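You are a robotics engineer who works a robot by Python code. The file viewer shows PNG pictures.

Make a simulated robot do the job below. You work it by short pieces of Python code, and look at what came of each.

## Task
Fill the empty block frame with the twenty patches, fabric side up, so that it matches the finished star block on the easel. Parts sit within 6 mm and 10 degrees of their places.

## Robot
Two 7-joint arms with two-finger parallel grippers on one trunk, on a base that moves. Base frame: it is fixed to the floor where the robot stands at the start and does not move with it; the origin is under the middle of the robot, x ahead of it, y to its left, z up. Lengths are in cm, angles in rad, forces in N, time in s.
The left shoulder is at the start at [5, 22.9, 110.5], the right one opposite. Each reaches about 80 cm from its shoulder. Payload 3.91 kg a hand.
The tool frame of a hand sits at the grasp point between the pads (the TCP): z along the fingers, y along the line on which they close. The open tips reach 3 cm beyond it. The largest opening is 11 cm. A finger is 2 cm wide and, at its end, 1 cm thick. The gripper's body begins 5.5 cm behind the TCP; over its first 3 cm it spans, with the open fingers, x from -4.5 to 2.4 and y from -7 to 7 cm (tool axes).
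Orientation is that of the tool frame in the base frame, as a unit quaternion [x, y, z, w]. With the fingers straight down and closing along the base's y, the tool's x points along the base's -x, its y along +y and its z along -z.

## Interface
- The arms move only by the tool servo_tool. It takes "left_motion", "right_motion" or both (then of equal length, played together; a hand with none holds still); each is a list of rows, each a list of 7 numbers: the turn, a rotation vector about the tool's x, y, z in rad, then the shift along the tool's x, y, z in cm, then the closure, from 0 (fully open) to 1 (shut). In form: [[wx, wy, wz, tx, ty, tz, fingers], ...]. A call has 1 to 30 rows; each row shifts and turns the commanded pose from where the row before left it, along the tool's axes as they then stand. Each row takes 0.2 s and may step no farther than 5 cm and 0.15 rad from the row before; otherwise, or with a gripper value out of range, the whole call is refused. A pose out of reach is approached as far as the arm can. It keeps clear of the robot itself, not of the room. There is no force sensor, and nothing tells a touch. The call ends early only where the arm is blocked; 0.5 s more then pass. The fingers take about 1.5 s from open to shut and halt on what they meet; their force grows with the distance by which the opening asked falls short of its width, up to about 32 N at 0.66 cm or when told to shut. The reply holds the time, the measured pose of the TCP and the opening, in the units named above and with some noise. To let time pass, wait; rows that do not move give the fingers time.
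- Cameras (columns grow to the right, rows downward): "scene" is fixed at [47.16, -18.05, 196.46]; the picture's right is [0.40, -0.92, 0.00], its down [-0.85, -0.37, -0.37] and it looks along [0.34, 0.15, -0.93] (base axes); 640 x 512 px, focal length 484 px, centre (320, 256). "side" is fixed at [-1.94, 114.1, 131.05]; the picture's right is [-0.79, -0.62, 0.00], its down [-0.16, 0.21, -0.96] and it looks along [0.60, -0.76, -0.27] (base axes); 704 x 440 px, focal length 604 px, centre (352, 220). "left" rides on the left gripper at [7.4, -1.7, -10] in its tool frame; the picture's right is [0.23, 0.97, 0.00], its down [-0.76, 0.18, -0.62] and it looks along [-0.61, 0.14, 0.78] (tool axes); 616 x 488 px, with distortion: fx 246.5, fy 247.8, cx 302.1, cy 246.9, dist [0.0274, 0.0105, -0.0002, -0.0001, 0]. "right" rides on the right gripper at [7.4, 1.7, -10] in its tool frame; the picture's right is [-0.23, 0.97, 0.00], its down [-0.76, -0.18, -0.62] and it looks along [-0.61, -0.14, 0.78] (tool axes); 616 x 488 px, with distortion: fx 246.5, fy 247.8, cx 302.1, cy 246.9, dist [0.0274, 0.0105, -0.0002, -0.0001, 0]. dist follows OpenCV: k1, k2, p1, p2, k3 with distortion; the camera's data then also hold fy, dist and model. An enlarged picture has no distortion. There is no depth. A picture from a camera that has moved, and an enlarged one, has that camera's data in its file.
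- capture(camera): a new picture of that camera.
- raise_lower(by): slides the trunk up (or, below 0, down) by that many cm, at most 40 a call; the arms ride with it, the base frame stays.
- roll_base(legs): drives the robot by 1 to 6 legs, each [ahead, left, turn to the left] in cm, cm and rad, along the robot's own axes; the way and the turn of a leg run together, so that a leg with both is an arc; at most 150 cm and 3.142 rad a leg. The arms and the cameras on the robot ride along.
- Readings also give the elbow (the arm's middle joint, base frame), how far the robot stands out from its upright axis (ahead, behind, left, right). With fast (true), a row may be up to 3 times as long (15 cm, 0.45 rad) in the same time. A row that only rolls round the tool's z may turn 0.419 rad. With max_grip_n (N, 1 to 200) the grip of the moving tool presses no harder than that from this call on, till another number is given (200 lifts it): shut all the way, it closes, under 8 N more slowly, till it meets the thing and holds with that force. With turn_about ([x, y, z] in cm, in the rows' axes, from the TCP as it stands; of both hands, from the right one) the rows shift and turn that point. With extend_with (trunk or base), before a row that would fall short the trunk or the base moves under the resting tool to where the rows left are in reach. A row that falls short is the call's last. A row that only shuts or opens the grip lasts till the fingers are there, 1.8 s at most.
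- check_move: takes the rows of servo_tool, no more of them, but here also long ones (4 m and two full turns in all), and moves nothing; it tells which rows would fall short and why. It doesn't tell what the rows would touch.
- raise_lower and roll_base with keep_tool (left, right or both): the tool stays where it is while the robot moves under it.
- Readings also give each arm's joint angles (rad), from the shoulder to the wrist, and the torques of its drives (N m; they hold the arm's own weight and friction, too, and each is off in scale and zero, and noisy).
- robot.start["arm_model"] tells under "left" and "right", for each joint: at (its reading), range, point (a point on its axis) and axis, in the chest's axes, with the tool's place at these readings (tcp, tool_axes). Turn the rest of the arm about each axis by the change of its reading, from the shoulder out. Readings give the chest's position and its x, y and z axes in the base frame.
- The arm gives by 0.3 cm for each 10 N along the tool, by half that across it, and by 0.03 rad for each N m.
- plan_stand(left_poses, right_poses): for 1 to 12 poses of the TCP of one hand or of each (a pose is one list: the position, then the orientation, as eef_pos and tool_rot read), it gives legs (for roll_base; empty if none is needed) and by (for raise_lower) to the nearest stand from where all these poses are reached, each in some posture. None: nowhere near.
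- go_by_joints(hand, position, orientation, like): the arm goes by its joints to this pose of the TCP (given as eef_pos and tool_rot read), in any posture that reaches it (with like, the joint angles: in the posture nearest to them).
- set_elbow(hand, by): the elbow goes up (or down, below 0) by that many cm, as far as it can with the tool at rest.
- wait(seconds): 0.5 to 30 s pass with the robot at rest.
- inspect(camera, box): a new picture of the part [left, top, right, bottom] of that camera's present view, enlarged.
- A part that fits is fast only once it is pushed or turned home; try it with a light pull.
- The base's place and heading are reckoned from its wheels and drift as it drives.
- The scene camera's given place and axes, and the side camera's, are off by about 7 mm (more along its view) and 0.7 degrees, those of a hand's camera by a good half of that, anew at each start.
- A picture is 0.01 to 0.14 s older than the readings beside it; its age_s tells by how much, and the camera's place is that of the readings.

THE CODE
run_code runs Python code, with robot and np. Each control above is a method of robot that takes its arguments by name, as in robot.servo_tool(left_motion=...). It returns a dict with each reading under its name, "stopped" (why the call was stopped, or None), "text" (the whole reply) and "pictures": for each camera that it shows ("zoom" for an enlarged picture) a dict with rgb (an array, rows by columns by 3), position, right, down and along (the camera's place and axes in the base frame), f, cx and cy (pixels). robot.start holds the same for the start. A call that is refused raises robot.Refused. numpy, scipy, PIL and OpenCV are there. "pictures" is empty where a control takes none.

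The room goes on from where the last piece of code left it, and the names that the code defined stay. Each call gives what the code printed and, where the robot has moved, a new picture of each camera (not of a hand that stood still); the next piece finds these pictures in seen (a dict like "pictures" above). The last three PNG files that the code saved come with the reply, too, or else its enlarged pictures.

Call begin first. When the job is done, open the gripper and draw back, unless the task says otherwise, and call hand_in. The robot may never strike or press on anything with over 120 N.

Request:
begin()

```text
The code runs in /workdir/runs/start0.
t: 0.0
left_eef_pos: [50.33, 17.5, 116.52]
left_tool_rot: [-0.001, 1.0, 0.0, 0.001]
left_opening: 10.99
left_joint angles: [2.039, 0.497, -1.504, 1.229, -1.26, 1.972, -2.334]
left_joint torques: [16.66, -0.81, 6.88, -1.8, 0.31, -0.09, 0.26]
left_elbow: [29.99, 35.75, 123.4]
right_eef_pos: [30.4, -17.98, 112.28]
right_tool_rot: [0.0, 1.0, 0.0, 0.0]
right_opening: 10.97
right_joint angles: [1.85, 0.824, -1.098, 2.128, -1.004, 2.011, -1.66]
right_joint torques: [9.94, -0.68, 4.03, -1.54, -0.22, 0.05, -0.08]
right_elbow: [26.32, -44.34, 117.67]
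trunk travel left (down, up): [-32.5, 17.8]
robot x, y, heading: [-0.0, -0.04, -0.005]
stands out: [55.2, 29.5, 42.4, 51.3]
chest position: [-0.02, 0.02, 110.47]
chest axes: [[1.0, 0.0, 0.0], [0.0, 1.0, 0.0], [0.0, 0.0, 1.0]]
at 0 s; pictures: scene, right, left, side
```

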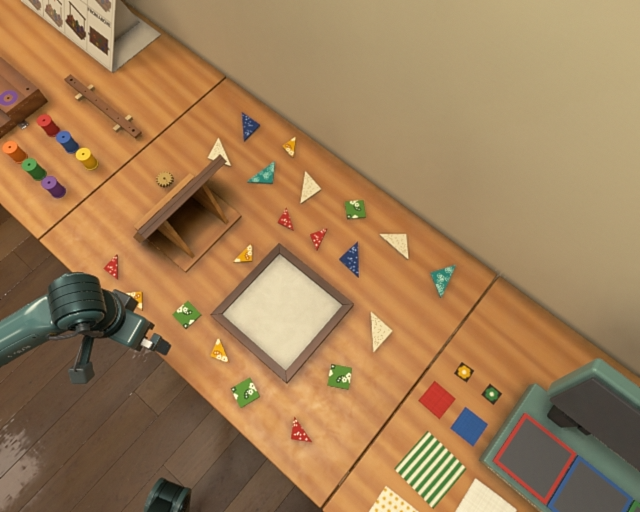

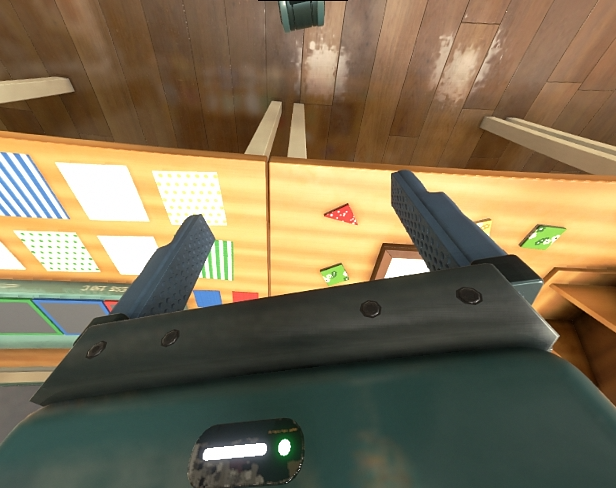

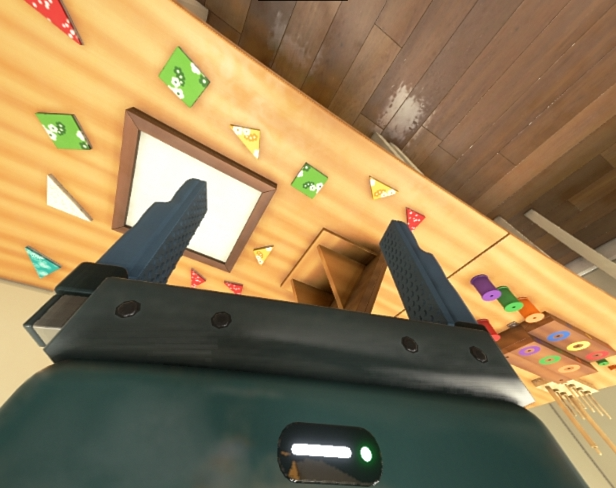

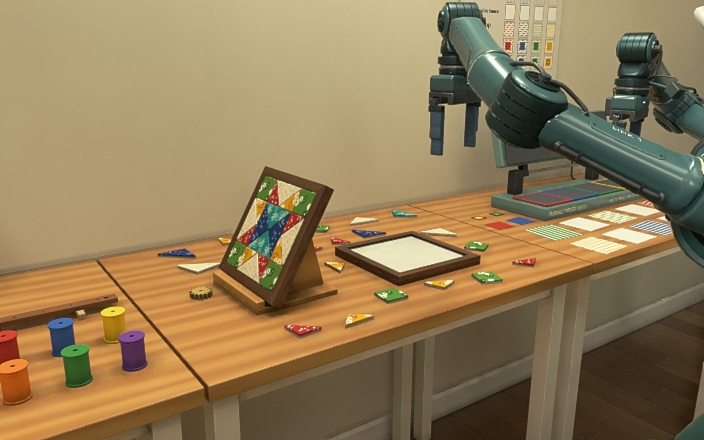

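```python
import numpy as np, cv2
from PIL import Image
print(robot.start.keys())
for k,v in robot.start['pictures'].items():
    print(k,{a:(b if a!='rgb' else b.shape) for a,b in v.items()})
print(robot.start['arm_model'])
r=robot.inspect(camera='side',box=[200,150,360,320])
Image.fromarray(r['pictures']['zoom']['rgb']).save('a.png')
print({a:(b if a!='rgb' else b.shape) for a,b in r['pictures']['zoom'].items()})
r=robot.inspect(camera='scene',box=[180,90,480,330])
Image.fromarray(r['pictures']['zoom']['rgb']).save('b.png')
r=robot.inspect(camera='scene',box=[90,220,400,460])
Image.fromarray(r['pictures']['zoom']['rgb']).save('c.png')
```

```text
dict_keys(['stopped', 'text', 't', 'left_eef_pos', 'left_tool_rot', 'left_opening', 'left_joint angles', 'left_joint torques', 'left_elbow', 'right_eef_pos', 'right_tool_rot', 'right_opening', 'right_joint angles', 'right_joint torques', 'right_elbow', 'trunk travel left (down, up)', 'robot x, y, heading', 'stands out', 'chest position', 'chest axes', 'pictures', 'arm_model'])
scene {'position': array([ 47.16, -18.05, 196.46]), 'right': array([ 0.3992, -0.9169,  0.    ]), 'down': array([-0.8518, -0.3709, -0.37  ]), 'along': array([ 0.3392,  0.1477, -0.929 ]), 'f': 483.8, 'cx': 320.0, 'cy': 256.0, 'age_s': 0.104, 'rgb': (512, 640, 3)}
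right {'position': array([ 22.96, -16.17, 122.19]), 'right': array([ 0.2273,  0.9738, -0.0014]), 'down': array([ 0.7626, -0.1771,  0.6221]), 'along': array([ 0.6056, -0.1424, -0.7829]), 'f': 246.5, 'cx': 302.1, 'cy': 246.9, 'fy': 247.8, 'dist': array([ 0.0274,  0.0105, -0.0002, -0.0001,  0.    ]), 'model': 'radial', 'age_s': 0.025, 'rgb': (488, 616, 3)}
left {'position': array([ 43.13,  15.74, 126.46]), 'right': array([-2.288e-01,  9.734e-01, -1.000e-04]), 'down': array([0.7617, 0.1791, 0.6227]), 'along': array([ 0.6062,  0.1424, -0.7825]), 'f': 246.5, 'cx': 302.1, 'cy': 246.9, 'fy': 247.8, 'dist': array([ 0.0274,  0.0105, -0.0002, -0.0001,  0.    ]), 'model': 'radial', 'age_s': 0.039, 'rgb': (488, 616, 3)}
side {'position': array([ -1.94, 114.1 , 131.05]), 'right': array([-0.7863, -0.6178,  0.    ]), 'down': array([-0.1641,  0.2088, -0.9641]), 'along': array([ 0.5957, -0.7581, -0.2655]), 'f': 604.4, 'cx': 352.0, 'cy': 220.0, 'age_s': 0.064, 'rgb': (440, 704, 3)}
{'left': {'at': [2.03767, 0.49794, -1.50465, 1.22784, -1.26065, 1.9717, -2.33281], 'range': [[-1.15192, 2.96706], [-0.40143, 2.56563], [-2.56563, 2.56563], [0.03491, 2.51327], [-2.86234, 2.86234], [-2.00713, 2.00713], [-3.00197, 3.00197]], 'point': [[5.0, 16.46, 0.0], [5.0, 22.9, 0.0], [12.3, 27.34, 3.68], [30.11, 35.95, 12.81], [37.43, 31.06, 17.12], [50.42, 17.49, 25.09], [50.42, 17.49, 19.59]], 'axis': [[0.0, -1.0, 0.0], [-0.4502, 0.0, 0.8929], [-0.7845, -0.4776, -0.3955], [0.4774, -0.0581, -0.8768], [-0.6366, 0.665, -0.3906], [0.7225, 0.6913, -0.0005], [0.0001, 0.0006, 1.0]], 'slides': [False, False, False, False, False, False, False], 'tcp': [50.42, 17.48, 6.09], 'tool_axes': [[-1.0, -0.0014, 0.0001], [-0.0014, 1.0, -0.0006], [-0.0001, -0.0006, -1.0]]}, 'right': {'at': [1.85057, 0.82345, -1.09799, 2.12808,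 -1.00374, 2.00992, -1.65981], 'range': [[-1.15192, 2.96706], [-0.40143, 2.56563], [-2.56563, 2.56563], [0.03491, 2.51327], [-2.86234, 2.86234], [-2.00713, 2.00713], [-3.00197, 3.00197]], 'point': [[5.0, -16.46, 0.0], [5.0, -22.9, 0.0], [11.07, -29.72, 1.75], [26.25, -44.43, 7.06], [28.67, -36.38, 12.11], [30.31, -17.99, 20.78], [30.31, -17.99, 15.28]], 'axis': [[0.0, -1.0, 0.0], [0.2762, 0.0, -0.9611], [0.6532, -0.7335, 0.1877], [-0.5669, -0.3095, 0.7634], [0.0804, 0.9015, 0.4252], [-0.996, 0.0889, -0.0001], [0.0001, 0.0, -1.0]], 'slides': [False, False, False, False, False, False, False], 'tcp': [30.31, -17.99, 1.78], 'tool_axes': [[-1.0, 0.0001, -0.0001], [0.0001, 1.0, 0.0], [0.0001, 0.0, -1.0]]}}
{'position': array([ -1.94, 114.1 , 131.05]), 'right': array([-0.7863, -0.6178,  0.    ]), 'down': array([-0.1641,  0.2088, -0.9641]), 'along': array([ 0.5957, -0.7581, -0.2655]), 'f': 1564.4, 'cx': 538.4, 'cy': 181.2, 'age_s': 0.064, 'rgb': (440, 704, 3)}
at 0 s; pictures: a.png, b.png, c.png
```

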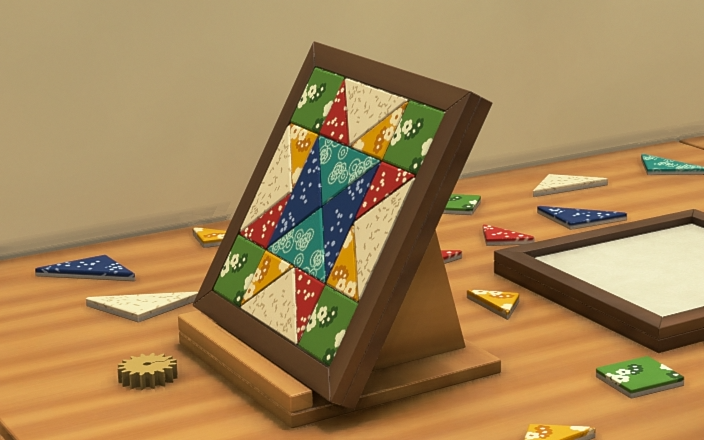

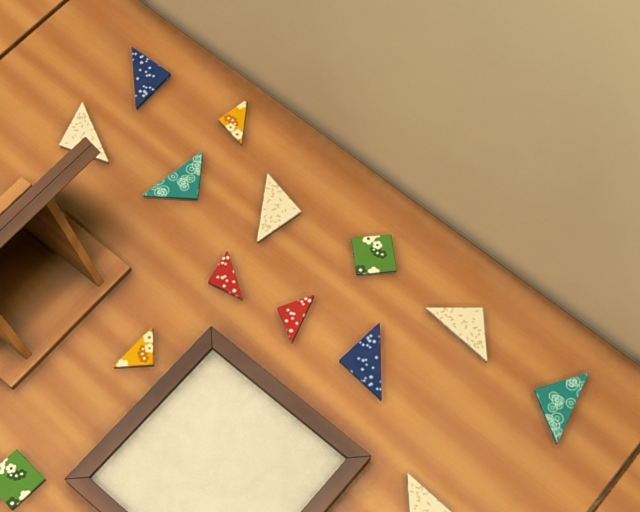

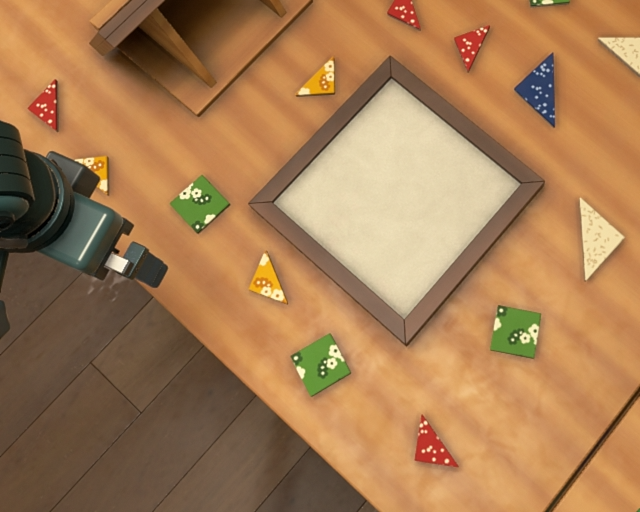

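```python
Z={}
def zoom(cam,box,name):
    r=robot.inspect(camera=cam,box=box)
    p=r['pictures']['zoom']; Z[name]=p
    Image.fromarray(p['rgb']).save(name+'.png'); 
    print(name,p['f'],p['cx'],p['cy'],p['rgb'].shape)
    return p
zoom('side',[215,160,340,312],'easel')
zoom('side',[325,210,495,300],'frame_side')
zoom('scene',[200,235,365,392],'frame_top')
```

```text
easel 1749.7 567.7 173.7 (440, 704, 3)
frame_side 2503.1 111.8 75.1 (440, 704, 3)
frame_top 1577.9 442.3 68.5 (512, 640, 3)
at 0 s; pictures: easel.png, frame_side.png, frame_top.png
```

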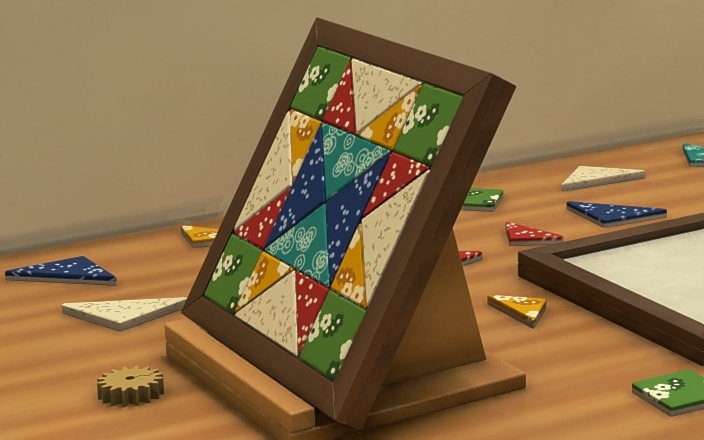

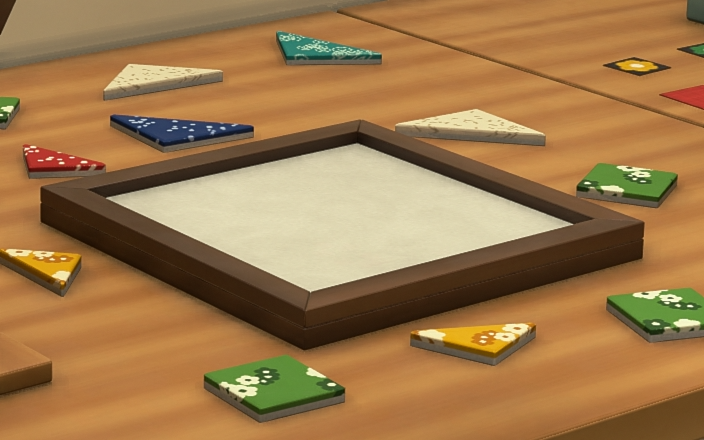

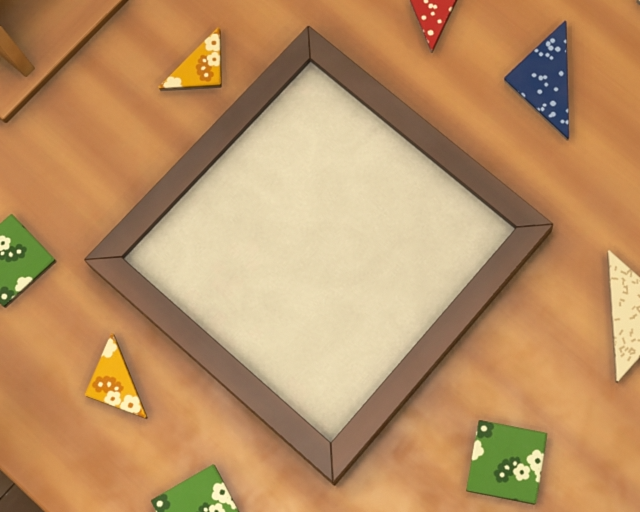

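```python
def ray(p,u,v):
    if 'dist' in p and p.get('dist') is not None:
        K=np.array([[p['f'],0,p['cx']],[0,p['fy'],p['cy']],[0,0,1]])
        x,y=cv2.undistortPoints(np.array([[[u,v]]],float),K,np.array(p['dist']))[0,0]
    else:
        x=(u-p['cx'])/p['f']; y=(v-p['cy'])/p.get('fy',p['f'])
    d=x*np.array(p['right'])+y*np.array(p['down'])+np.array(p['along'])
    return np.array(p['position'],float),d/np.linalg.norm(d)
def tri(*obs):
    A=np.zeros((3,3));b=np.zeros(3);rs=[ray(*o) for o in obs]
    for o,d in rs:
        M=np.eye(3)-np.outer(d,d);A+=M;b+=M@o
    X=np.linalg.solve(A,b)
    return X,[np.linalg.norm(np.cross(X-o,d)) for o,d in rs]
def onz(p,u,v,z):
    o,d=ray(p,u,v);return o+d*(z-o[2])/d[2]
def proj(p,X):
    X=np.atleast_2d(X)-np.array(p['position'])
    c=np.stack([X@p['right'],X@p['down'],X@p['along']],1)
    x=c[:,0]/c[:,2];y=c[:,1]/c[:,2]
    if p.get('dist') is not None:
        k1,k2,p1,p2,k3=p['dist'];r2=x*x+y*y;f=1+k1*r2+k2*r2*r2+k3*r2**3
        x,y=x*f+2*p1*x*y+p2*(r2+2*x*x),y*f+p1*(r2+2*y*y)+2*p2*x*y
    return np.stack([p['f']*x+p['cx'],p.get('fy',p['f'])*y+p['cy']],1)
np.set_printoptions(precision=2,suppress=True,linewidth=150)
T=Z['frame_top'];S=Z['frame_side']
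for a,b in [((309,26),(41,187)),((552,225),(360,120)),((334,484),(643,222)),((85,260),(304,312)),((311,61),(89,189)),((515,227),(359,133)),((331,443),(596,221)),((123,257),(310,292))]:
    print(tri((T,*a),(S,*b)))
# rectify model
E=Z['easel']
src=np.float32([[317,45],[464,95],[333,381],[204,295]])
H=cv2.getPerspectiveTransform(src,np.float32([[50,50],[650,50],[650,650],[50,650]]))
Image.fromarray(cv2.warpPerspective(E['rgb'],H,(700,700),flags=cv2.INTER_CUBIC)).save('model.png')
```

```text
(array([85.82,  9.66, 87.07]), [np.float64(0.4702600166291613), np.float64(0.4702600166291626)])
(array([ 78.74, -12.91,  87.06]), [np.float64(0.450847714304099), np.float64(0.45084771430410076)])
(array([56.07, -6.18, 86.86]), [np.float64(0.4684789496322653), np.float64(0.4684789496322615)])
(array([63.1 , 16.62, 86.83]), [np.float64(0.48465760464604685), np.float64(0.4846576046460631)])
(array([83.33,  8.33, 87.09]), [np.float64(0.4346135490590328), np.float64(0.43461354905902844)])
(array([ 77.44, -10.59,  87.05]), [np.float64(0.5625733019113944), np.float64(0.5625733019113826)])
(array([58.37, -4.88, 86.82]), [np.float64(0.5761839462965025), np.float64(0.5761839462965005)])
(array([64.36, 14.22, 86.9 ]), [np.float64(0.4905764789606948), np.float64(0.4905764789607108)])
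at 0 s; pictures: model.png
```

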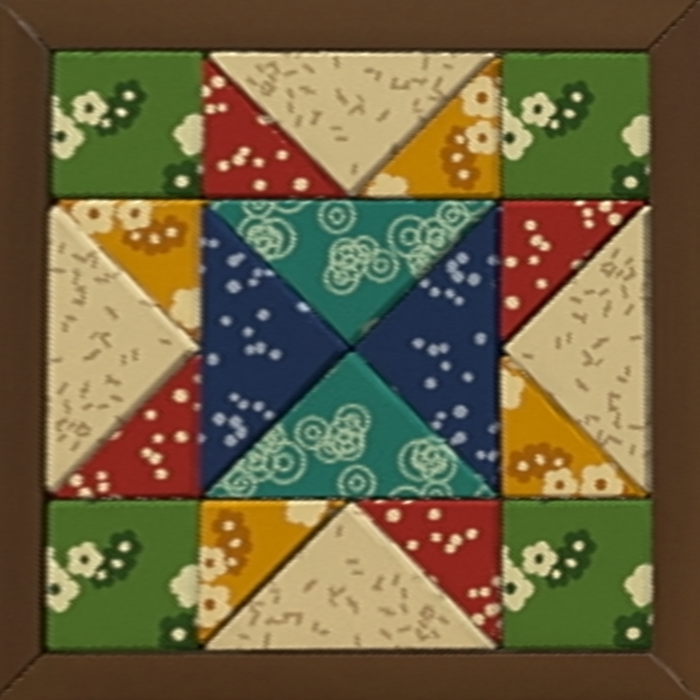

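```python
import time
def ortho(p,z,c,half,ppc=10,ang=0.0):
    # image: up = +x' (rotated by ang), left = +y'
    if np.isscalar(half): half=(half,half)
    h=int(2*half[0]*ppc);w=int(2*half[1]*ppc)
    a=half[0]-(np.arange(h)+.5)/ppc; b=half[1]-(np.arange(w)+.5)/ppc
    A,B=np.meshgrid(a,b,indexing='ij')
    X=c[0]+A*np.cos(ang)-B*np.sin(ang);Y=c[1]+A*np.sin(ang)+B*np.cos(ang)
    P=np.stack([X.ravel(),Y.ravel(),np.full(X.size,z)],1)
    uv=proj(p,P).astype(np.float32)
    uv[((P-p['position'])@p['along'])<0.5]=-10
    return cv2.remap(p['rgb'],uv[:,0].reshape(h,w)-.5,uv[:,1].reshape(h,w)-.5,cv2.INTER_CUBIC)
sc=robot.start['pictures']['scene']
im=ortho(sc,85.6,(70,0),(55,65),8)
im=im.copy()
for x in range(20,130,10):
    v=int((125-x)*8);cv2.line(im,(0,v),(20,v),(255,255,255),1);cv2.putText(im,str(x),(22,v+4),0,.4,(255,255,255),1)
for y in range(-60,70,10):
    u=int((65-y)*8);cv2.line(im,(u,0),(u,20),(255,255,255),1);cv2.putText(im,str(y),(u-8,32),0,.4,(255,255,255),1)
Image.fromarray(im).save('map.png')
zoom('side',[405,90,505,170],'fing_side')
zoom('right',[370,150,490,260],'fing_r')
```

```text
fing_side 3324.4 -214.5 715.0 (440, 704, 3)
fing_r 1105.4 -257.0 429.2 (488, 616, 3)
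at 0 s; pictures: map.png, fing_side.png, fing_r.png
```

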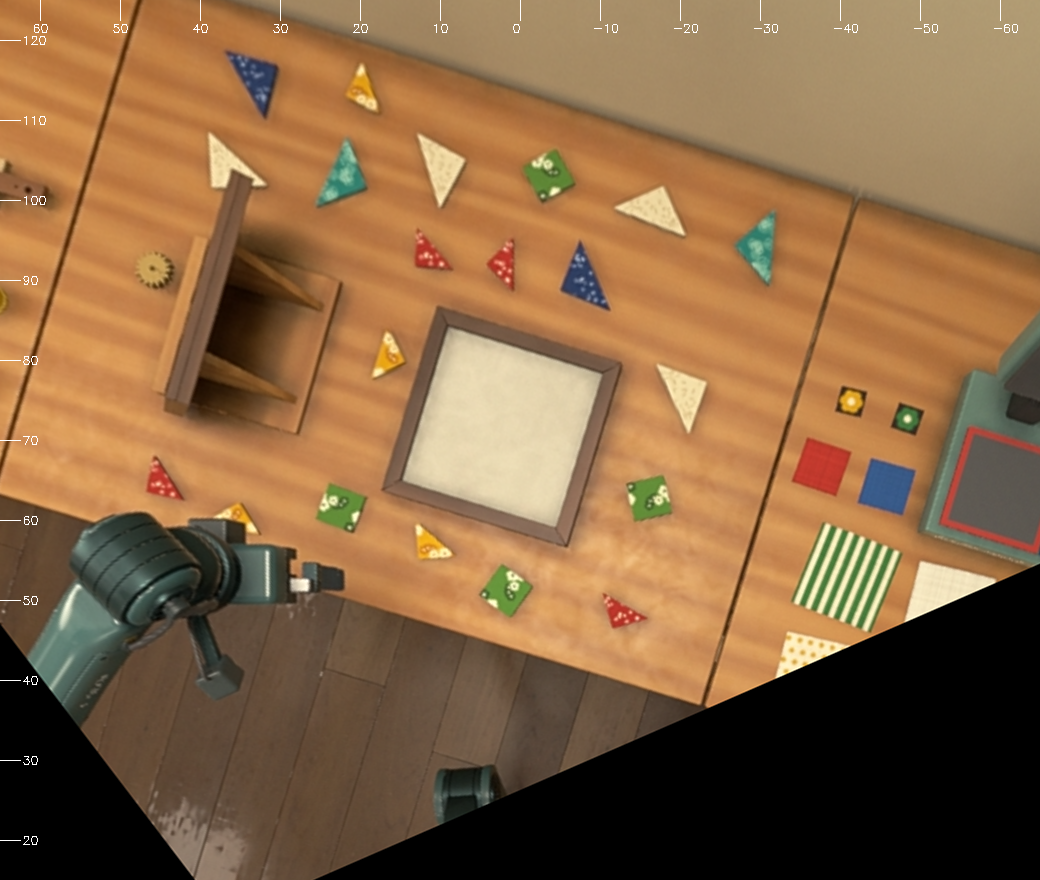

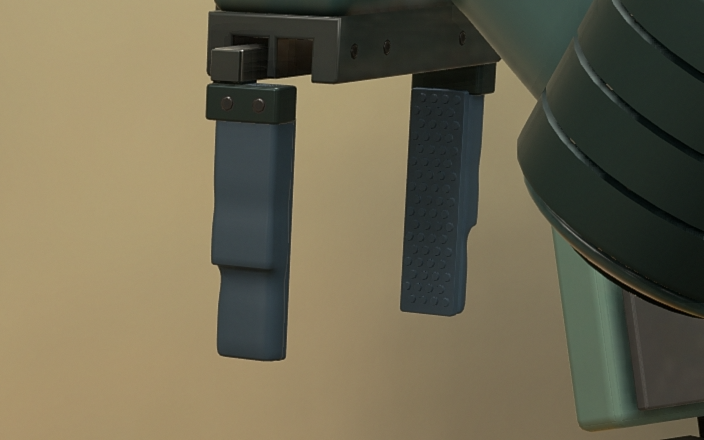

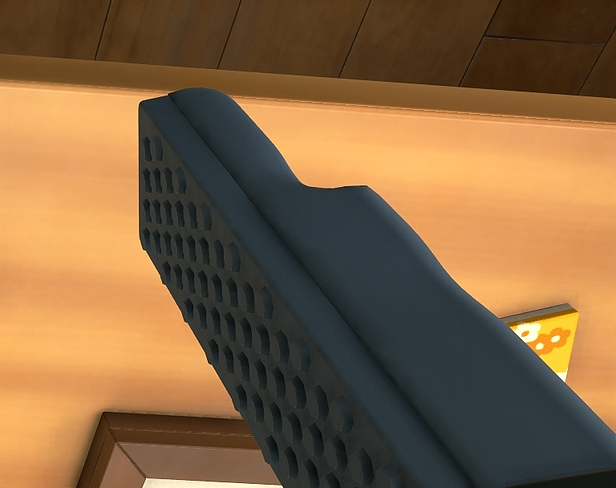

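```python
from scipy.spatial.transform import Rotation as Rot
from scipy.optimize import least_squares
LAST={}
def upd(r):
    LAST.clear();LAST.update(r);return r
rs=[robot.capture(camera='right') for i in range(8)]
print(rs[0].keys())
np.set_printoptions(precision=4,suppress=True,linewidth=150)
for r in rs: print(r['t'],r['right_eef_pos'],r['right_tool_rot'],r['right_opening'],r['pictures']['right']['position'],r['pictures']['right']['along'],r['right_joint angles'],r['robot x, y, heading'],r['chest position'])
upd(rs[-1])
def Rdown(yaw):
    # yaw 0: start orientation (tool x = -X, tool y = +Y)
    return Rot.from_euler('z',yaw).as_matrix()@np.diag([-1.,1,-1])
def pose(h,r=None):
    r=r or LAST
    return np.array(r[h+'_eef_pos'],float),Rot.from_quat(r[h+'_tool_rot']).as_matrix()
GRIP={'left':0.,'right':0.}
def rows_to(p0,R0,p1,R1,g,step=4.0,astep=0.14,n=None):
    rv=Rot.from_matrix(R0.T@R1).as_rotvec()
    if n is None: n=max(1,int(np.ceil(np.linalg.norm(p1-p0)/step)),int(np.ceil(np.linalg.norm(rv)/astep)))
    rows=[];R=R0.copy();dR=Rot.from_rotvec(rv/n).as_matrix()
    for i in range(n):
        rows.append([*map(float,rv/n),*map(float,R.T@(p1-p0)/n),float(g)]);R=R@dR
    return rows
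p,R=pose('left')
for s in (1,-1):
    rows=[[0,0,s*0.3,0,0,0,0]]*10
    print(robot.check_move(left_motion=rows)['text'])
```

```text
dict_keys(['stopped', 'text', 'taken', 'pictures'])
Traceback (most recent call last):
  File "code5", line 9, in <module>
    for r in rs: print(r['t'],r['right_eef_pos'],r['right_tool_rot'],r['right_opening'],r['pictures']['right']['position'],r['pictures']['right']['along'],r['right_joint angles'],r['robot x, y, heading'],r['chest position'])
                       ~^^^^^
KeyError: 't'
at 0 s; pictures: none, as the robot has not moved
```

```python
print(rs[0]['text'],rs[0]['taken'])
for r in rs: print(r['pictures']['right']['position'],r['pictures']['right']['along'])
rs=[robot.wait(seconds=0.5) for i in range(8)]
for r in rs: print(r['t'],r['right_eef_pos'],r['right_tool_rot'],r['right_opening'],r['right_joint angles'],r['robot x, y, heading'],r['chest position'])
upd(rs[-1])
def Rdown(yaw):
    # yaw 0: start orientation (tool x = -X, tool y = +Y)
    return Rot.from_euler('z',yaw).as_matrix()@np.diag([-1.,1,-1])
def pose(h,r=None):
    r=r or LAST
    return np.array(r[h+'_eef_pos'],float),Rot.from_quat(r[h+'_tool_rot']).as_matrix()
GRIP={'left':0.,'right':0.}
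def rows_to(p0,R0,p1,R1,g,step=4.0,astep=0.14,n=None):
    rv=Rot.from_matrix(R0.T@R1).as_rotvec()
    if n is None: n=max(1,int(np.ceil(np.linalg.norm(p1-p0)/step)),int(np.ceil(np.linalg.norm(rv)/astep)))
    rows=[];R=R0.copy();dR=Rot.from_rotvec(rv/n).as_matrix()
    for i in range(n):
        rows.append([*map(float,rv/n),*map(float,R.T@(p1-p0)/n),float(g)]);R=R@dR
    return rows
p,R=pose('left')
for s in (1,-1):
    rows=[[0,0,s*0.3,0,0,0,0]]*10
    print(robot.check_move(left_motion=rows))
```

```text
taken 
[ 22.96 -16.17 122.19] [ 0.6056 -0.1424 -0.7829]
[ 22.96 -16.17 122.19] [ 0.6056 -0.1424 -0.7829]
[ 22.96 -16.17 122.19] [ 0.6056 -0.1424 -0.7829]
[ 22.96 -16.17 122.19] [ 0.6056 -0.1424 -0.7829]
[ 22.96 -16.17 122.19] [ 0.6056 -0.1424 -0.7829]
[ 22.96 -16.17 122.19] [ 0.6056 -0.1424 -0.7829]
[ 22.96 -16.17 122.19] [ 0.6056 -0.1424 -0.7829]
[ 22.96 -16.17 122.19] [ 0.6056 -0.1424 -0.7829]
0.5 [30.4, -17.98, 112.28] [0.0, 1.0, 0.0, 0.0] 10.97 [1.85, 0.824, -1.098, 2.128, -1.004, 2.011, -1.66] [-0.0, -0.04, -0.005] [-0.02, 0.02, 110.47]
1.0 [30.4, -17.98, 112.28] [0.0, 1.0, 0.0, 0.0] 10.97 [1.85, 0.824, -1.098, 2.128, -1.004, 2.011, -1.66] [-0.0, -0.04, -0.005] [-0.02, 0.02, 110.47]
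1.5 [30.4, -17.98, 112.28] [0.0, 1.0, 0.0, 0.0] 10.97 [1.85, 0.824, -1.098, 2.128, -1.004, 2.011, -1.66] [-0.0, -0.04, -0.005] [-0.02, 0.02, 110.47]
2.0 [30.4, -17.98, 112.28] [0.0, 1.0, 0.0, 0.0] 10.97 [1.85, 0.824, -1.098, 2.128, -1.004, 2.011, -1.66] [-0.0, -0.04, -0.005] [-0.02, 0.02, 110.47]
2.5 [30.4, -17.98, 112.28] [0.0, 1.0, 0.0, 0.0] 10.97 [1.85, 0.824, -1.098, 2.128, -1.004, 2.011, -1.66] [-0.0, -0.04, -0.005] [-0.02, 0.02, 110.47]
3.1 [30.4, -17.98, 112.28] [0.0, 1.0, 0.0, 0.0] 10.97 [1.85, 0.824, -1.098, 2.128, -1.004, 2.011, -1.66] [-0.0, -0.04, -0.005] [-0.02, 0.02, 110.47]
3.6 [30.4, -17.98, 112.28] [0.0, 1.0, 0.0, 0.0] 10.97 [1.85, 0.824, -1.098, 2.128, -1.004, 2.011, -1.66] [-0.0, -0.04, -0.005] [-0.02, 0.02, 110.47]
4.1 [30.4, -17.98, 112.28] [0.0, 1.0, 0.0, 0.0] 10.97 [1.85, 0.824, -1.098, 2.128, -1.004, 2.011, -1.66] [-0.0, -0.04, -0.005] [-0.02, 0.02, 110.47]
{'stopped': None, 'text': 'left hand would fall short: row 3, 4, 5, 6, 7, 8, 9, 10 (row 3: joint 6, 7 at its end (1 is at the shoulder); short by 0.2 cm and 0.209 rad; another posture of the arm reaches the last pose; with extend_with the robot looks for a place from which the rows are in reach)', 'left hand would fall short': 'row 3, 4, 5, 6, 7, 8, 9, 10 (row 3: joint 6, 7 at its end (1 is at the shoulder); short by 0.2 cm and 0.209 rad; another posture of the arm reaches the last pose; with extend_with the robot looks for a place from which the rows are in reach)', 'pictures': {}}
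{'stopped': None, 'text': 'every row is in reach', 'every row is in reach': '', 'pictures': {}}
at 4 s; pictures: scene, side
```

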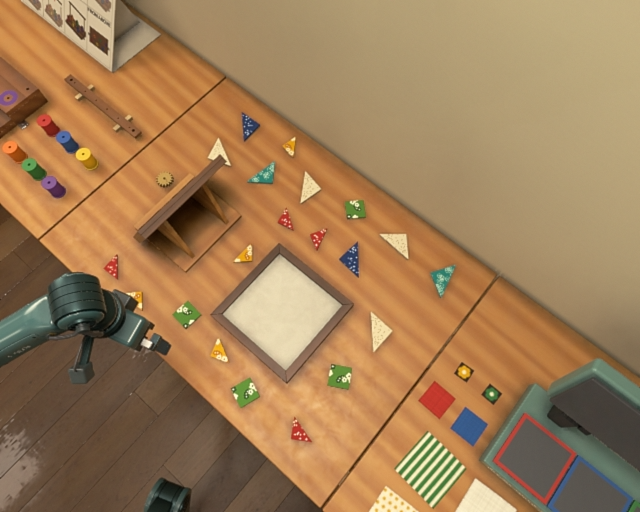

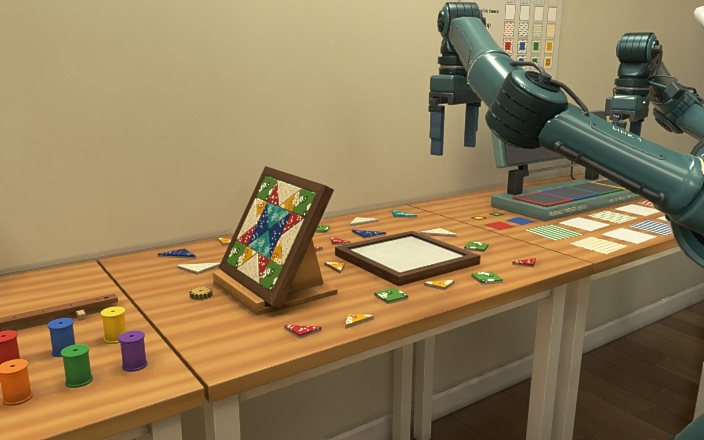

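```python
r=upd(robot.servo_tool(left_motion=[[0,0,-0.3,0,0,0,0]]*10))
print(r['text'])
```

```text
t: 6.4
left_eef_pos: [50.32, 17.51, 116.53]
left_tool_rot: [0.998, -0.068, -0.001, 0.0]
left_opening: 10.99
left_joint angles: [2.365, 0.428, -2.094, 1.227, -0.866, 1.702, 0.515]
left_joint torques: [15.92, -1.18, 6.2, -4.26, 0.28, -0.17, 0.16]
left_elbow: [26.17, 34.17, 130.44]
right_eef_pos: [30.39, -17.98, 112.29]
right_tool_rot: [0.0, 1.0, 0.0, 0.0]
right_opening: 10.97
right_joint angles: [1.85, 0.824, -1.098, 2.129, -1.004, 2.009, -1.66]
right_joint torques: [10.07, -0.68, 3.86, -1.71, -0.19, 0.01, -0.06]
right_elbow: [26.32, -44.34, 117.67]
left joints allow a turn about the tool's z of: [3.665, -2.618]
trunk travel left (down, up): [-32.5, 17.8]
robot x, y, heading: [-0.0, -0.04, -0.005]
stands out: [60.6, 29.5, 41.6, 51.3]
chest position: [-0.02, 0.02, 110.5]
chest axes: [[1.0, 0.0, 0.0001], [0.0, 1.0, 0.0], [-0.0001, 0.0, 1.0]]
at 6 s; pictures: scene, left, side
```

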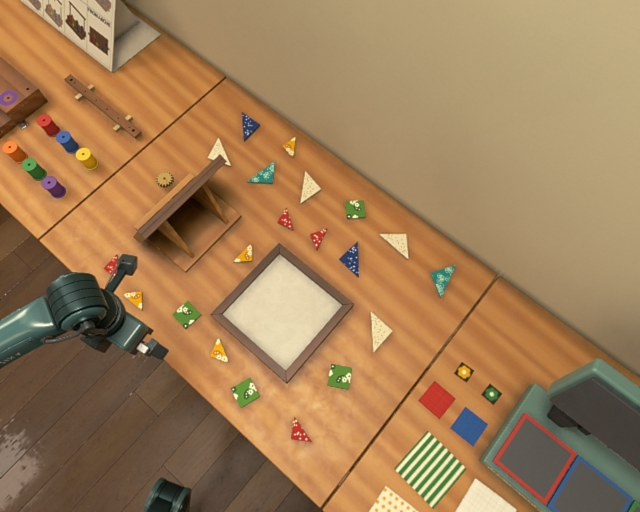

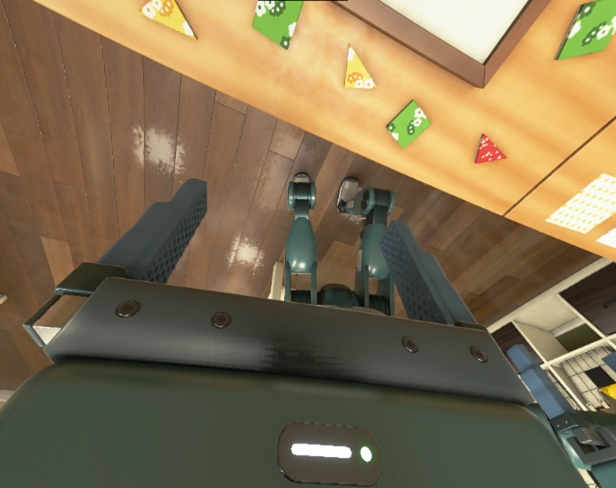

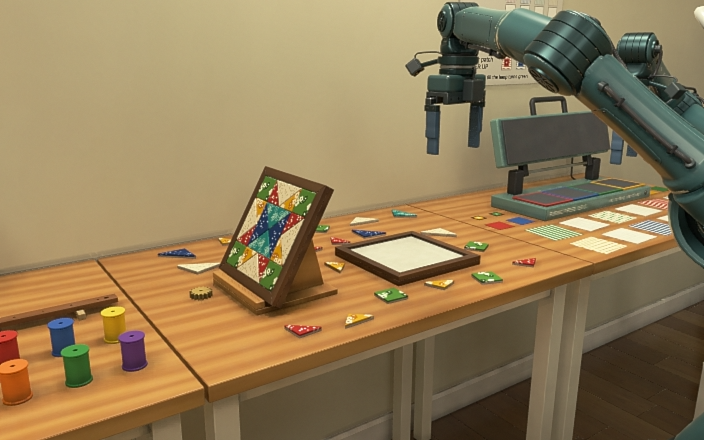

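```python
P1=robot.capture(camera='left')['pictures']['left']
rows=[[0,-0.1,0,0,0,0,0]]*8
print(robot.check_move(left_motion=rows)['text'])
r=upd(robot.servo_tool(left_motion=rows))
print(r['text'])
P2=robot.capture(camera='left')['pictures']['left']
```

```text
left hand would fall short: row 5, 6, 7, 8 (row 5: joint 3, 6 at its end (1 is at the shoulder); short by 0.1 cm and 0.105 rad; no clear posture reaches the last pose from here; it does with the base 10.0 cm ahead and 0.0 to the left and the trunk moved by 15.0; it does with the tool turned by [-0.07, -0.524, 0.0] rad about the base axes; with extend_with the robot looks for a place from which the rows are in reach)
t: 7.9
left_eef_pos: [50.15, 17.48, 116.62]
left_tool_rot: [0.979, -0.069, -0.191, -0.01]
left_opening: 10.99
left_joint angles: [2.318, 0.113, -2.541, 0.796, -0.415, 2.018, 0.209]
left_joint torques: [16.59, 0.83, 4.07, -4.76, 0.24, 0.12, 0.29]
left_elbow: [28.93, 25.3, 130.37]
left hand out of reach, approached as far as the arm can: row 5 (row 5: joint 3, 6 at its end (1 is at the shoulder); short by 0.1 cm and 0.105 rad)
right_eef_pos: [30.4, -17.96, 112.29]
right_tool_rot: [0.0, 1.0, 0.0, 0.0]
right_opening: 10.97
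right_joint angles: [1.852, 0.822, -1.098, 2.128, -1.004, 2.011, -1.66]
right_joint torques: [9.59, -0.6, 3.77, -1.04, -0.26, -0.01, -0.09]
right_elbow: [26.31, -44.78, 117.45]
left joints allow a turn about the tool's z of: [3.142, -2.793]
trunk travel left (down, up): [-32.5, 17.8]
robot x, y, heading: [-0.0, -0.04, -0.005]
stands out: [63.9, 29.5, 32.2, 51.3]
chest position: [-0.02, 0.03, 110.42]
chest axes: [[1.0, 0.0, 0.0], [0.0, 1.0, -0.0001], [0.0, 0.0001, 1.0]]
at 8 s; pictures: scene, left, side
```

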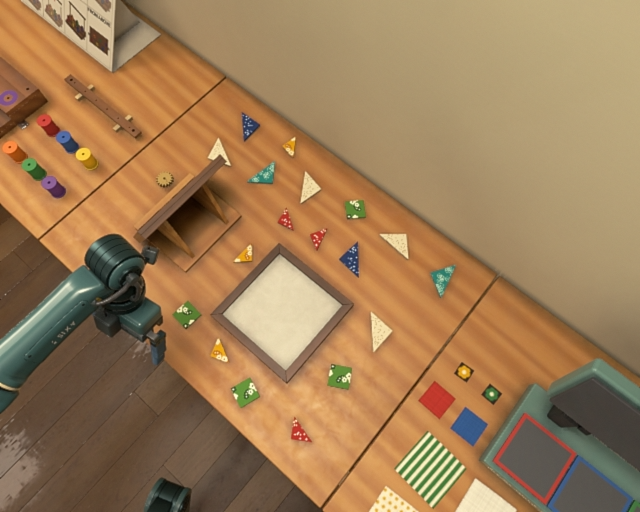

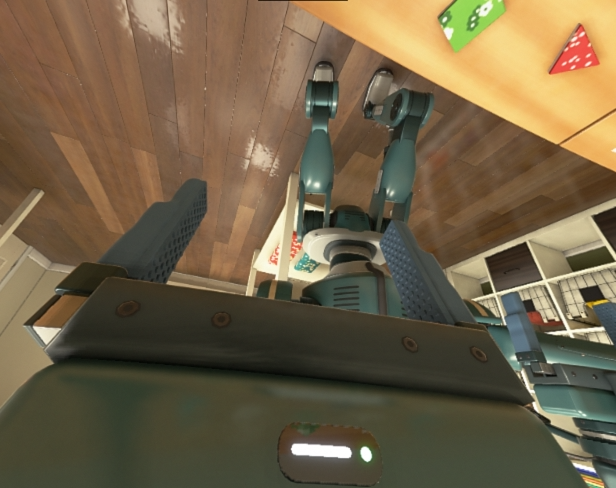

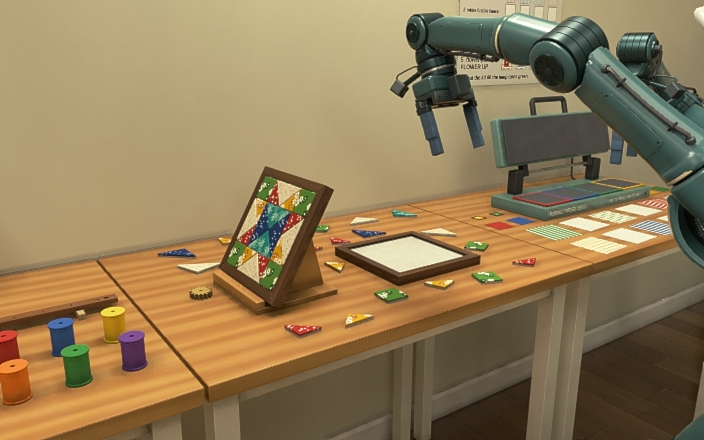

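```python
zoom('left',[220,40,480,330],'body')
zoom('side',[440,0,580,95],'poster')
print(P1['position'],P2['position'])
```

```text
body 424.5 227.9 345.8 (488, 616, 3)
poster 2799.5 -379.8 1018.9 (440, 704, 3)
[ 57.88  18.27 126.61] [ 61.04  17.87 123.08]
at 8 s; pictures: body.png, poster.png
```

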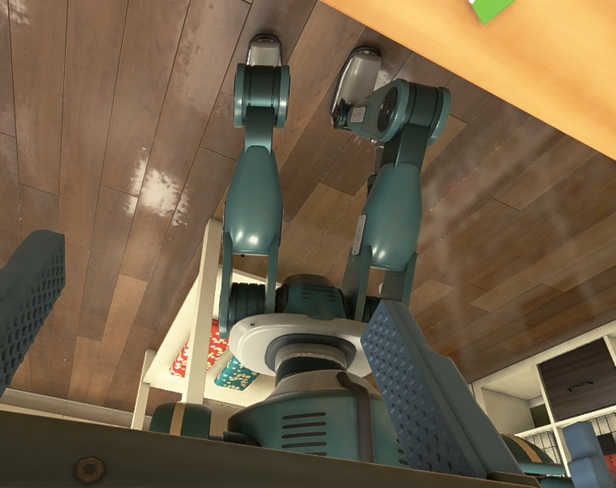

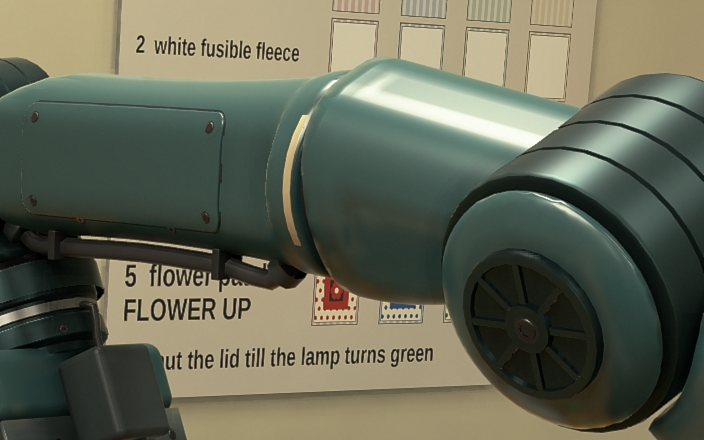

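```python
def servo(h,rows,**kw):
    r=None
    for i in range(0,len(rows),30):
        r=upd(robot.servo_tool(**{h+'_motion':rows[i:i+30]},**kw))
        bad=[k for k in r if 'reach' in k or 'short' in k or 'block' in k]
        if r['stopped'] or bad:
            print('!!',r['stopped'],[(k,r[k]) for k in bad]);r['bad']=True;break
    return r
p,R=pose('left')
R1=Rot.from_euler('y',0.35).as_matrix()@Rdown(np.pi+0.5)
rows=rows_to(p,R,np.array([42,32,106.]),R1,0)
print(robot.check_move(left_motion=rows)['text'])
r=servo('left',rows)
print(r['left_eef_pos'],r['left_joint angles'])
P3=robot.capture(camera='left')['pictures']['left']
```

```text
every row is in reach
[42.14, 32.22, 105.99] [2.36, 0.836, -2.314, 1.541, -0.902, 1.799, 1.011]
at 9 s; pictures: scene, left, side
```

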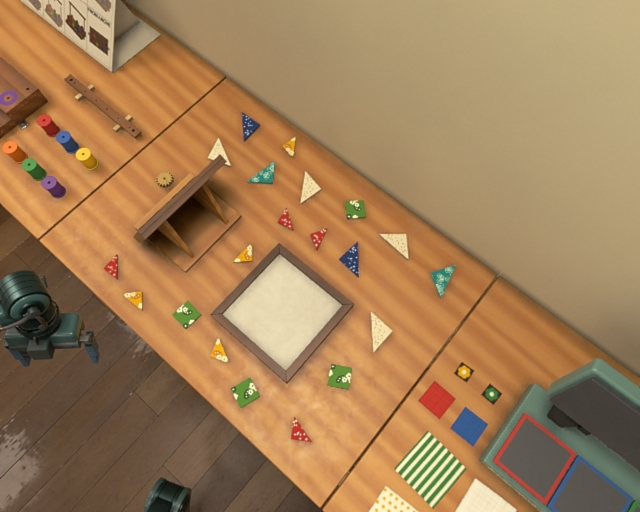

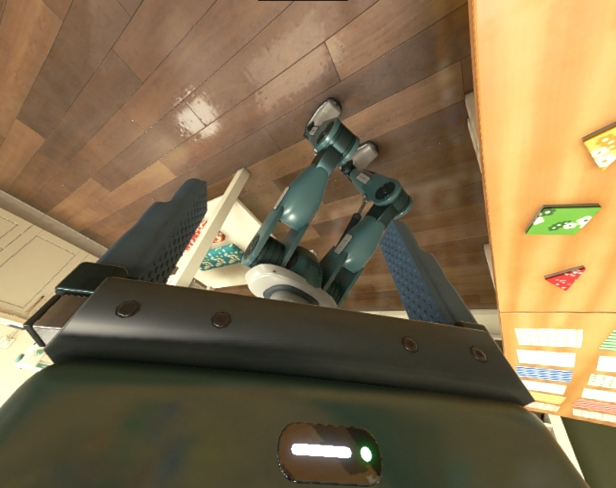

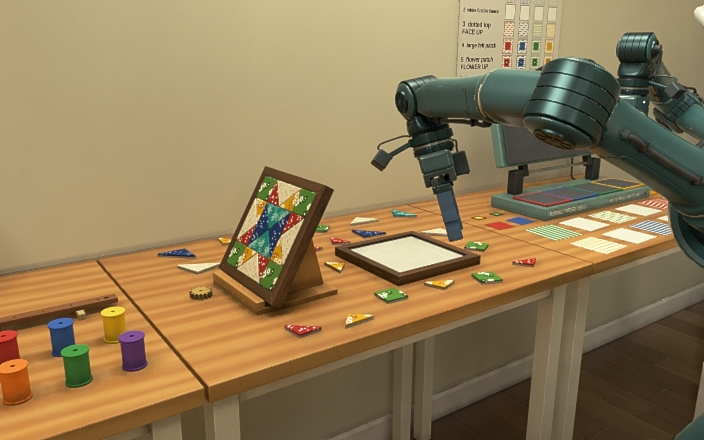

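```python
zoom('left',[220,90,440,320],'body2')
np.set_printoptions(precision=2,suppress=True,linewidth=150)
print('left knee',tri((P2,322,98),(P3,335,140)))
print('right knee',tri((P2,412,106),(P3,393,195)))
B=Z['body']
for uv in [(300,316),(330,400),(340,440)]:
    o,d=ray(B,*uv)
    print(uv,[o+d*(x-o[0])/d[0] for x in (5,10,15)])
```

```text
body2 530.7 249.0 331.5 (488, 616, 3)
left knee (array([14.34, 14.57, 39.76]), [np.float64(0.13659718050200728), np.float64(0.13659718050200384)])
right knee (array([ 14.94, -15.18,  39.07]), [np.float64(0.14019712839652756), np.float64(0.14019712839651896)])
(300, 316) [array([ 5.  ,  5.24, 83.98]), array([10.  ,  6.37, 87.47]), array([15.  ,  7.5 , 90.96])]
(330, 400) [array([ 5.  ,  0.92, 98.09]), array([ 10.  ,   2.44, 100.32]), array([ 15.  ,   3.95, 102.55])]
(340, 440) [array([  5.  ,  -0.24, 103.91]), array([ 10.  ,   1.38, 105.62]), array([ 15.  ,   2.99, 107.33])]
at 9 s; pictures: body2.png
```

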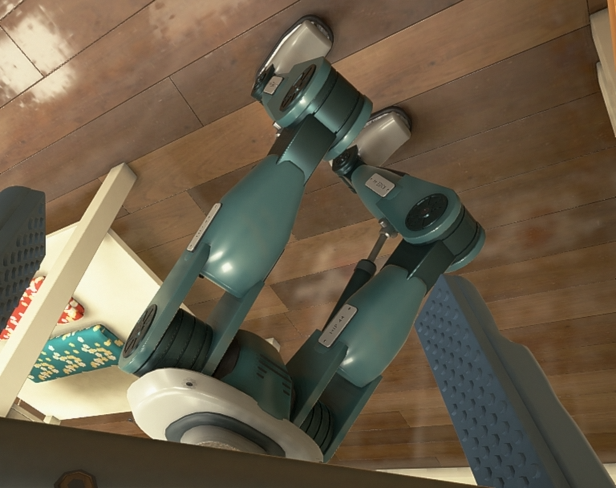

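```python
print(tri((Z['body'],253,324),(Z['body2'],189,383)))
print(tri((Z['body'],320,293),(Z['body2'],272,378)))
AM=robot.start['arm_model']
def rotm(a,t):
    K=np.array([[0,-a[2],a[1]],[a[2],0,-a[0]],[-a[1],a[0],0]])
    return np.eye(3)+np.sin(t)*K+(1-np.cos(t))*K@K
MD={h:dict(at=np.array(AM[h]['at']),pt=np.array(AM[h]['point']),ax=np.array([np.array(a)/np.linalg.norm(a) for a in AM[h]['axis']]),tcp=np.array(AM[h]['tcp']),R=Rot.from_matrix(np.array(AM[h]['tool_axes']).T).as_matrix(),rng=np.array(AM[h]['range'])) for h in('left','right')}
def fk(h,q,full=False):
    m=MD[h];R=np.eye(3);t=np.zeros(3);pts=[];axs=[]
    for i in range(7):
        pts.append(R@m['pt'][i]+t);axs.append(R@m['ax'][i])
        Ri=rotm(m['ax'][i],q[i]-m['at'][i])
        t=t+R@(m['pt'][i]-Ri@m['pt'][i]);R=R@Ri
    if full: return R@m['tcp']+t,R@m['R'],np.array(pts),np.array(axs)
    return R@m['tcp']+t,R@m['R']
p,R,pts,axs=fk('left',LAST['left_joint angles'],True)
print(p+LAST['chest position'],LAST['left_eef_pos'],Rot.from_matrix(R).as_quat(),LAST['left_tool_rot'])
for h in MD:
    p,R,pts,axs=fk(h,np.zeros(7),True);print(h,p,'\n',R,'\n',pts,'\n',axs)
```

```text
(array([-1.62, 12.13, 82.14]), [np.float64(0.007310420648059609), np.float64(0.007310420648067043)])
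(array([-1.49,  0.07, 74.15]), [np.float64(0.2853251526089079), np.float64(0.28532515260891667)])
[ 42.17  32.23 105.94] [42.14, 32.22, 105.99] [ 0.95  0.25 -0.17 -0.04] [0.954, 0.246, -0.167, -0.042]
left [  5.01  22.89 -80.  ] 
 [[-1. -0.  0.]
 [-0.  1. -0.]
 [-0. -0. -1.]] 
 [[  5.    16.46   0.  ]
 [  5.    22.9    0.  ]
 [  5.    22.9   -9.3 ]
 [  7.    22.9  -31.  ]
 [  5.    22.9  -40.59]
 [  5.    22.9  -61.  ]
 [  5.    22.89 -66.5 ]] 
 [[ 0. -1.  0.]
 [ 1.  0.  0.]
 [-0.  0.  1.]
 [ 0. -1.  0.]
 [-0.  0.  1.]
 [ 0. -1.  0.]
 [-0.  0.  1.]]
right [  5.01 -22.9  -80.  ] 
 [[-1. -0.  0.]
 [-0.  1. -0.]
 [-0. -0. -1.]] 
 [[  5.   -16.46   0.  ]
 [  5.   -22.9    0.  ]
 [  5.01 -22.9   -9.3 ]
 [  7.01 -22.9  -31.  ]
 [  5.   -22.9  -40.6 ]
 [  5.01 -22.9  -61.  ]
 [  5.01 -22.9  -66.5 ]] 
 [[ 0. -1.  0.]
 [-1.  0. -0.]
 [ 0. -0. -1.]
 [ 0. -1.  0.]
 [ 0. -0. -1.]
 [ 0. -1.  0.]
 [ 0. -0. -1.]]
at 9 s; pictures: none, as the robot has not moved
```

```python
sc=seen['scene'] if 'scene' in seen else robot.start['pictures']['scene']
e=zoom('scene',[120,135,250,280],'easel_top')
a=onz(sc,40,238,85.1);b=onz(sc,323,508,85.1);c=onz(sc,226,77,85.1);d=onz(sc,498,275,85.1)
TH=np.arctan2(*(a-b)[[1,0]])-np.pi/2
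print(a,b,c,d,np.degrees(TH))
U=np.array([np.cos(TH),np.sin(TH),0]);V=np.array([-np.sin(TH),np.cos(TH),0])
def uv(X): return np.array([X@U,X@V,X[2]])
print([uv(x) for x in(a,b,c,d)])
PX={'r1':(285,220),'r2':(318,237),'r3':(112,266),'r4':(300,431),'y1':(290,146),'y2':(244,255),'y3':(219,350),'y4':(135,298),'g1':(355,209),'g2':(186,314),'g3':(245,392),'g4':(340,376),'c1':(218,153),'c2':(309,187),'c3':(398,243),'c4':(379,331),'b1':(249,126),'b2':(351,259),'t1':(264,175),'t2':(442,279),'frame':(282,311)}
for k,v in PX.items():
    X=onz(sc,*v,85.7);print(k,X,uv(X))
```

```text
easel_top 1708.5 796.7 427.3 (512, 640, 3)
[64.18 66.17 85.1 ] [ 37.03 -23.13  85.1 ] [128.25  47.05  85.1 ] [100.58 -42.15  85.1 ] -16.907368685258437
[array([42.16, 81.97, 85.1 ]), array([ 42.16, -11.36,  85.1 ]), array([109.02,  82.32,  85.1 ]), array([108.49, -11.08,  85.1 ])]
r1 [93.08 11.64 85.7 ] [85.67 38.2  85.7 ]
r2 [92.1   2.06 85.7 ] [87.51 28.76 85.7 ]
r3 [64.89 45.12 85.7 ] [48.97 62.05 85.7 ]
r4 [ 48.68 -12.69  85.7 ] [50.27  2.02 85.7 ]
y1 [113.77  19.82  85.7 ] [103.09  52.05  85.7 ]
y2 [80.36 16.85 85.7 ] [71.99 39.5  85.7 ]
y3 [57.16 11.5  85.7 ] [51.34 27.63 85.7 ]
y4 [60.14 35.67 85.7 ] [47.16 51.61 85.7 ]
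g1 [103.07  -3.49  85.7 ] [99.63 26.64 85.7 ]
g2 [61.56 22.6  85.7 ] [52.32 39.52 85.7 ]
g3 [51.22  1.85 85.7 ] [48.47 16.66 85.7 ]
g4 [ 62.83 -16.12  85.7 ] [64.8   2.85 85.7 ]
c1 [104.01  36.66  85.7 ] [88.85 65.32 85.7 ]
c2 [104.25   9.94  85.7 ] [96.85 39.83 85.7 ]
c3 [ 98.55 -16.86  85.7 ] [99.2  12.53 85.7 ]
c4 [ 75.89 -20.48  85.7 ] [78.56  2.48 85.7 ]
b1 [115.19  32.94  85.7 ] [100.63  65.02  85.7 ]
b2 [89.92 -7.74 85.7 ] [88.28 18.74 85.7 ]
t1 [102.81  22.31  85.7 ] [91.87 51.24 85.7 ]
t2 [ 93.89 -29.89  85.7 ] [98.52 -1.29 85.7 ]
frame [71.23  2.2  85.7 ] [67.51 22.82 85.7 ]
at 9 s; pictures: easel_top.png
```

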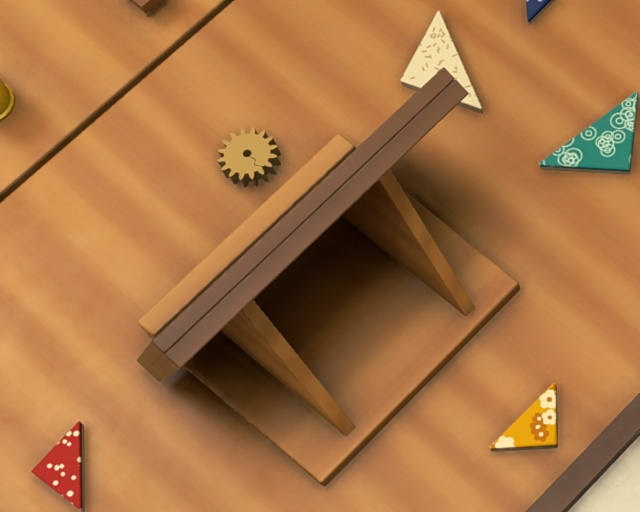

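```python
E=Z['easel'];ET=Z['easel_top']
for a,b in [((444,67),(317,18)),((153,341),(494,72)),((180,366),(516,86)),((519,285),None),((324,484),(526,372)),((139,323),(316,415)),((339,134),(166,323))]:
    if b: X,e=tri((ET,*a),(E,*b));print(X,uv(X),e[0])
p,R=pose('left')
rows=rows_to(p,R,np.array([34,16,108.]),Rdown(np.pi-0.3),0)
print(robot.check_move(left_motion=rows)['text'])
r=servo('left',rows)
r=upd(robot.raise_lower(by=10))
print(r['text'])
```

```text
[ 92.24  24.87 107.91] [ 81.02  50.62 107.91] 0.36416191238227485
[ 69.39  31.46 107.91] [ 57.24  50.28 107.91] 0.3783451099290486
[ 68.93  29.85 106.78] [ 57.27  48.6  106.78] 0.38538283222244724
[70.34 27.38 85.94] [59.34 46.65 85.94] 0.4069797323932425
[74.7  43.93 87.59] [58.7  63.75 87.59] 1.156482638783849
[94.32 39.04 87.56] [78.89 64.79 87.56] 0.5089767156402843
every row is in reach
t: 12.8
left_eef_pos: [34.12, 15.81, 117.79]
left_tool_rot: [0.988, -0.152, -0.003, -0.002]
left_opening: 10.99
left_joint angles: [2.452, 0.75, -2.002, 2.089, -0.927, 1.482, 0.862]
left_joint torques: [12.01, -1.71, 6.75, -4.03, 0.37, -0.04, 0.2]
left_elbow: [20.73, 42.6, 138.36]
right_eef_pos: [30.42, -17.96, 122.37]
right_tool_rot: [0.0, 1.0, 0.0, 0.0]
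right_opening: 10.97
right_joint angles: [1.848, 0.824, -1.098, 2.129, -1.005, 2.011, -1.66]
right_joint torques: [10.98, -1.35, 4.3, -1.83, -0.07, 0.15, -0.04]
right_elbow: [26.04, -44.49, 127.39]
trunk travel left (down, up): [-42.5, 7.8]
robot x, y, heading: [-0.0, -0.04, -0.005]
stands out: [44.1, 29.5, 49.6, 51.3]
chest position: [0.08, -0.02, 120.53]
chest axes: [[1.0, 0.0, -0.0002], [0.0, 1.0, -0.0001], [0.0002, 0.0001, 1.0]]
at 13 s; pictures: scene, right, left, side
```

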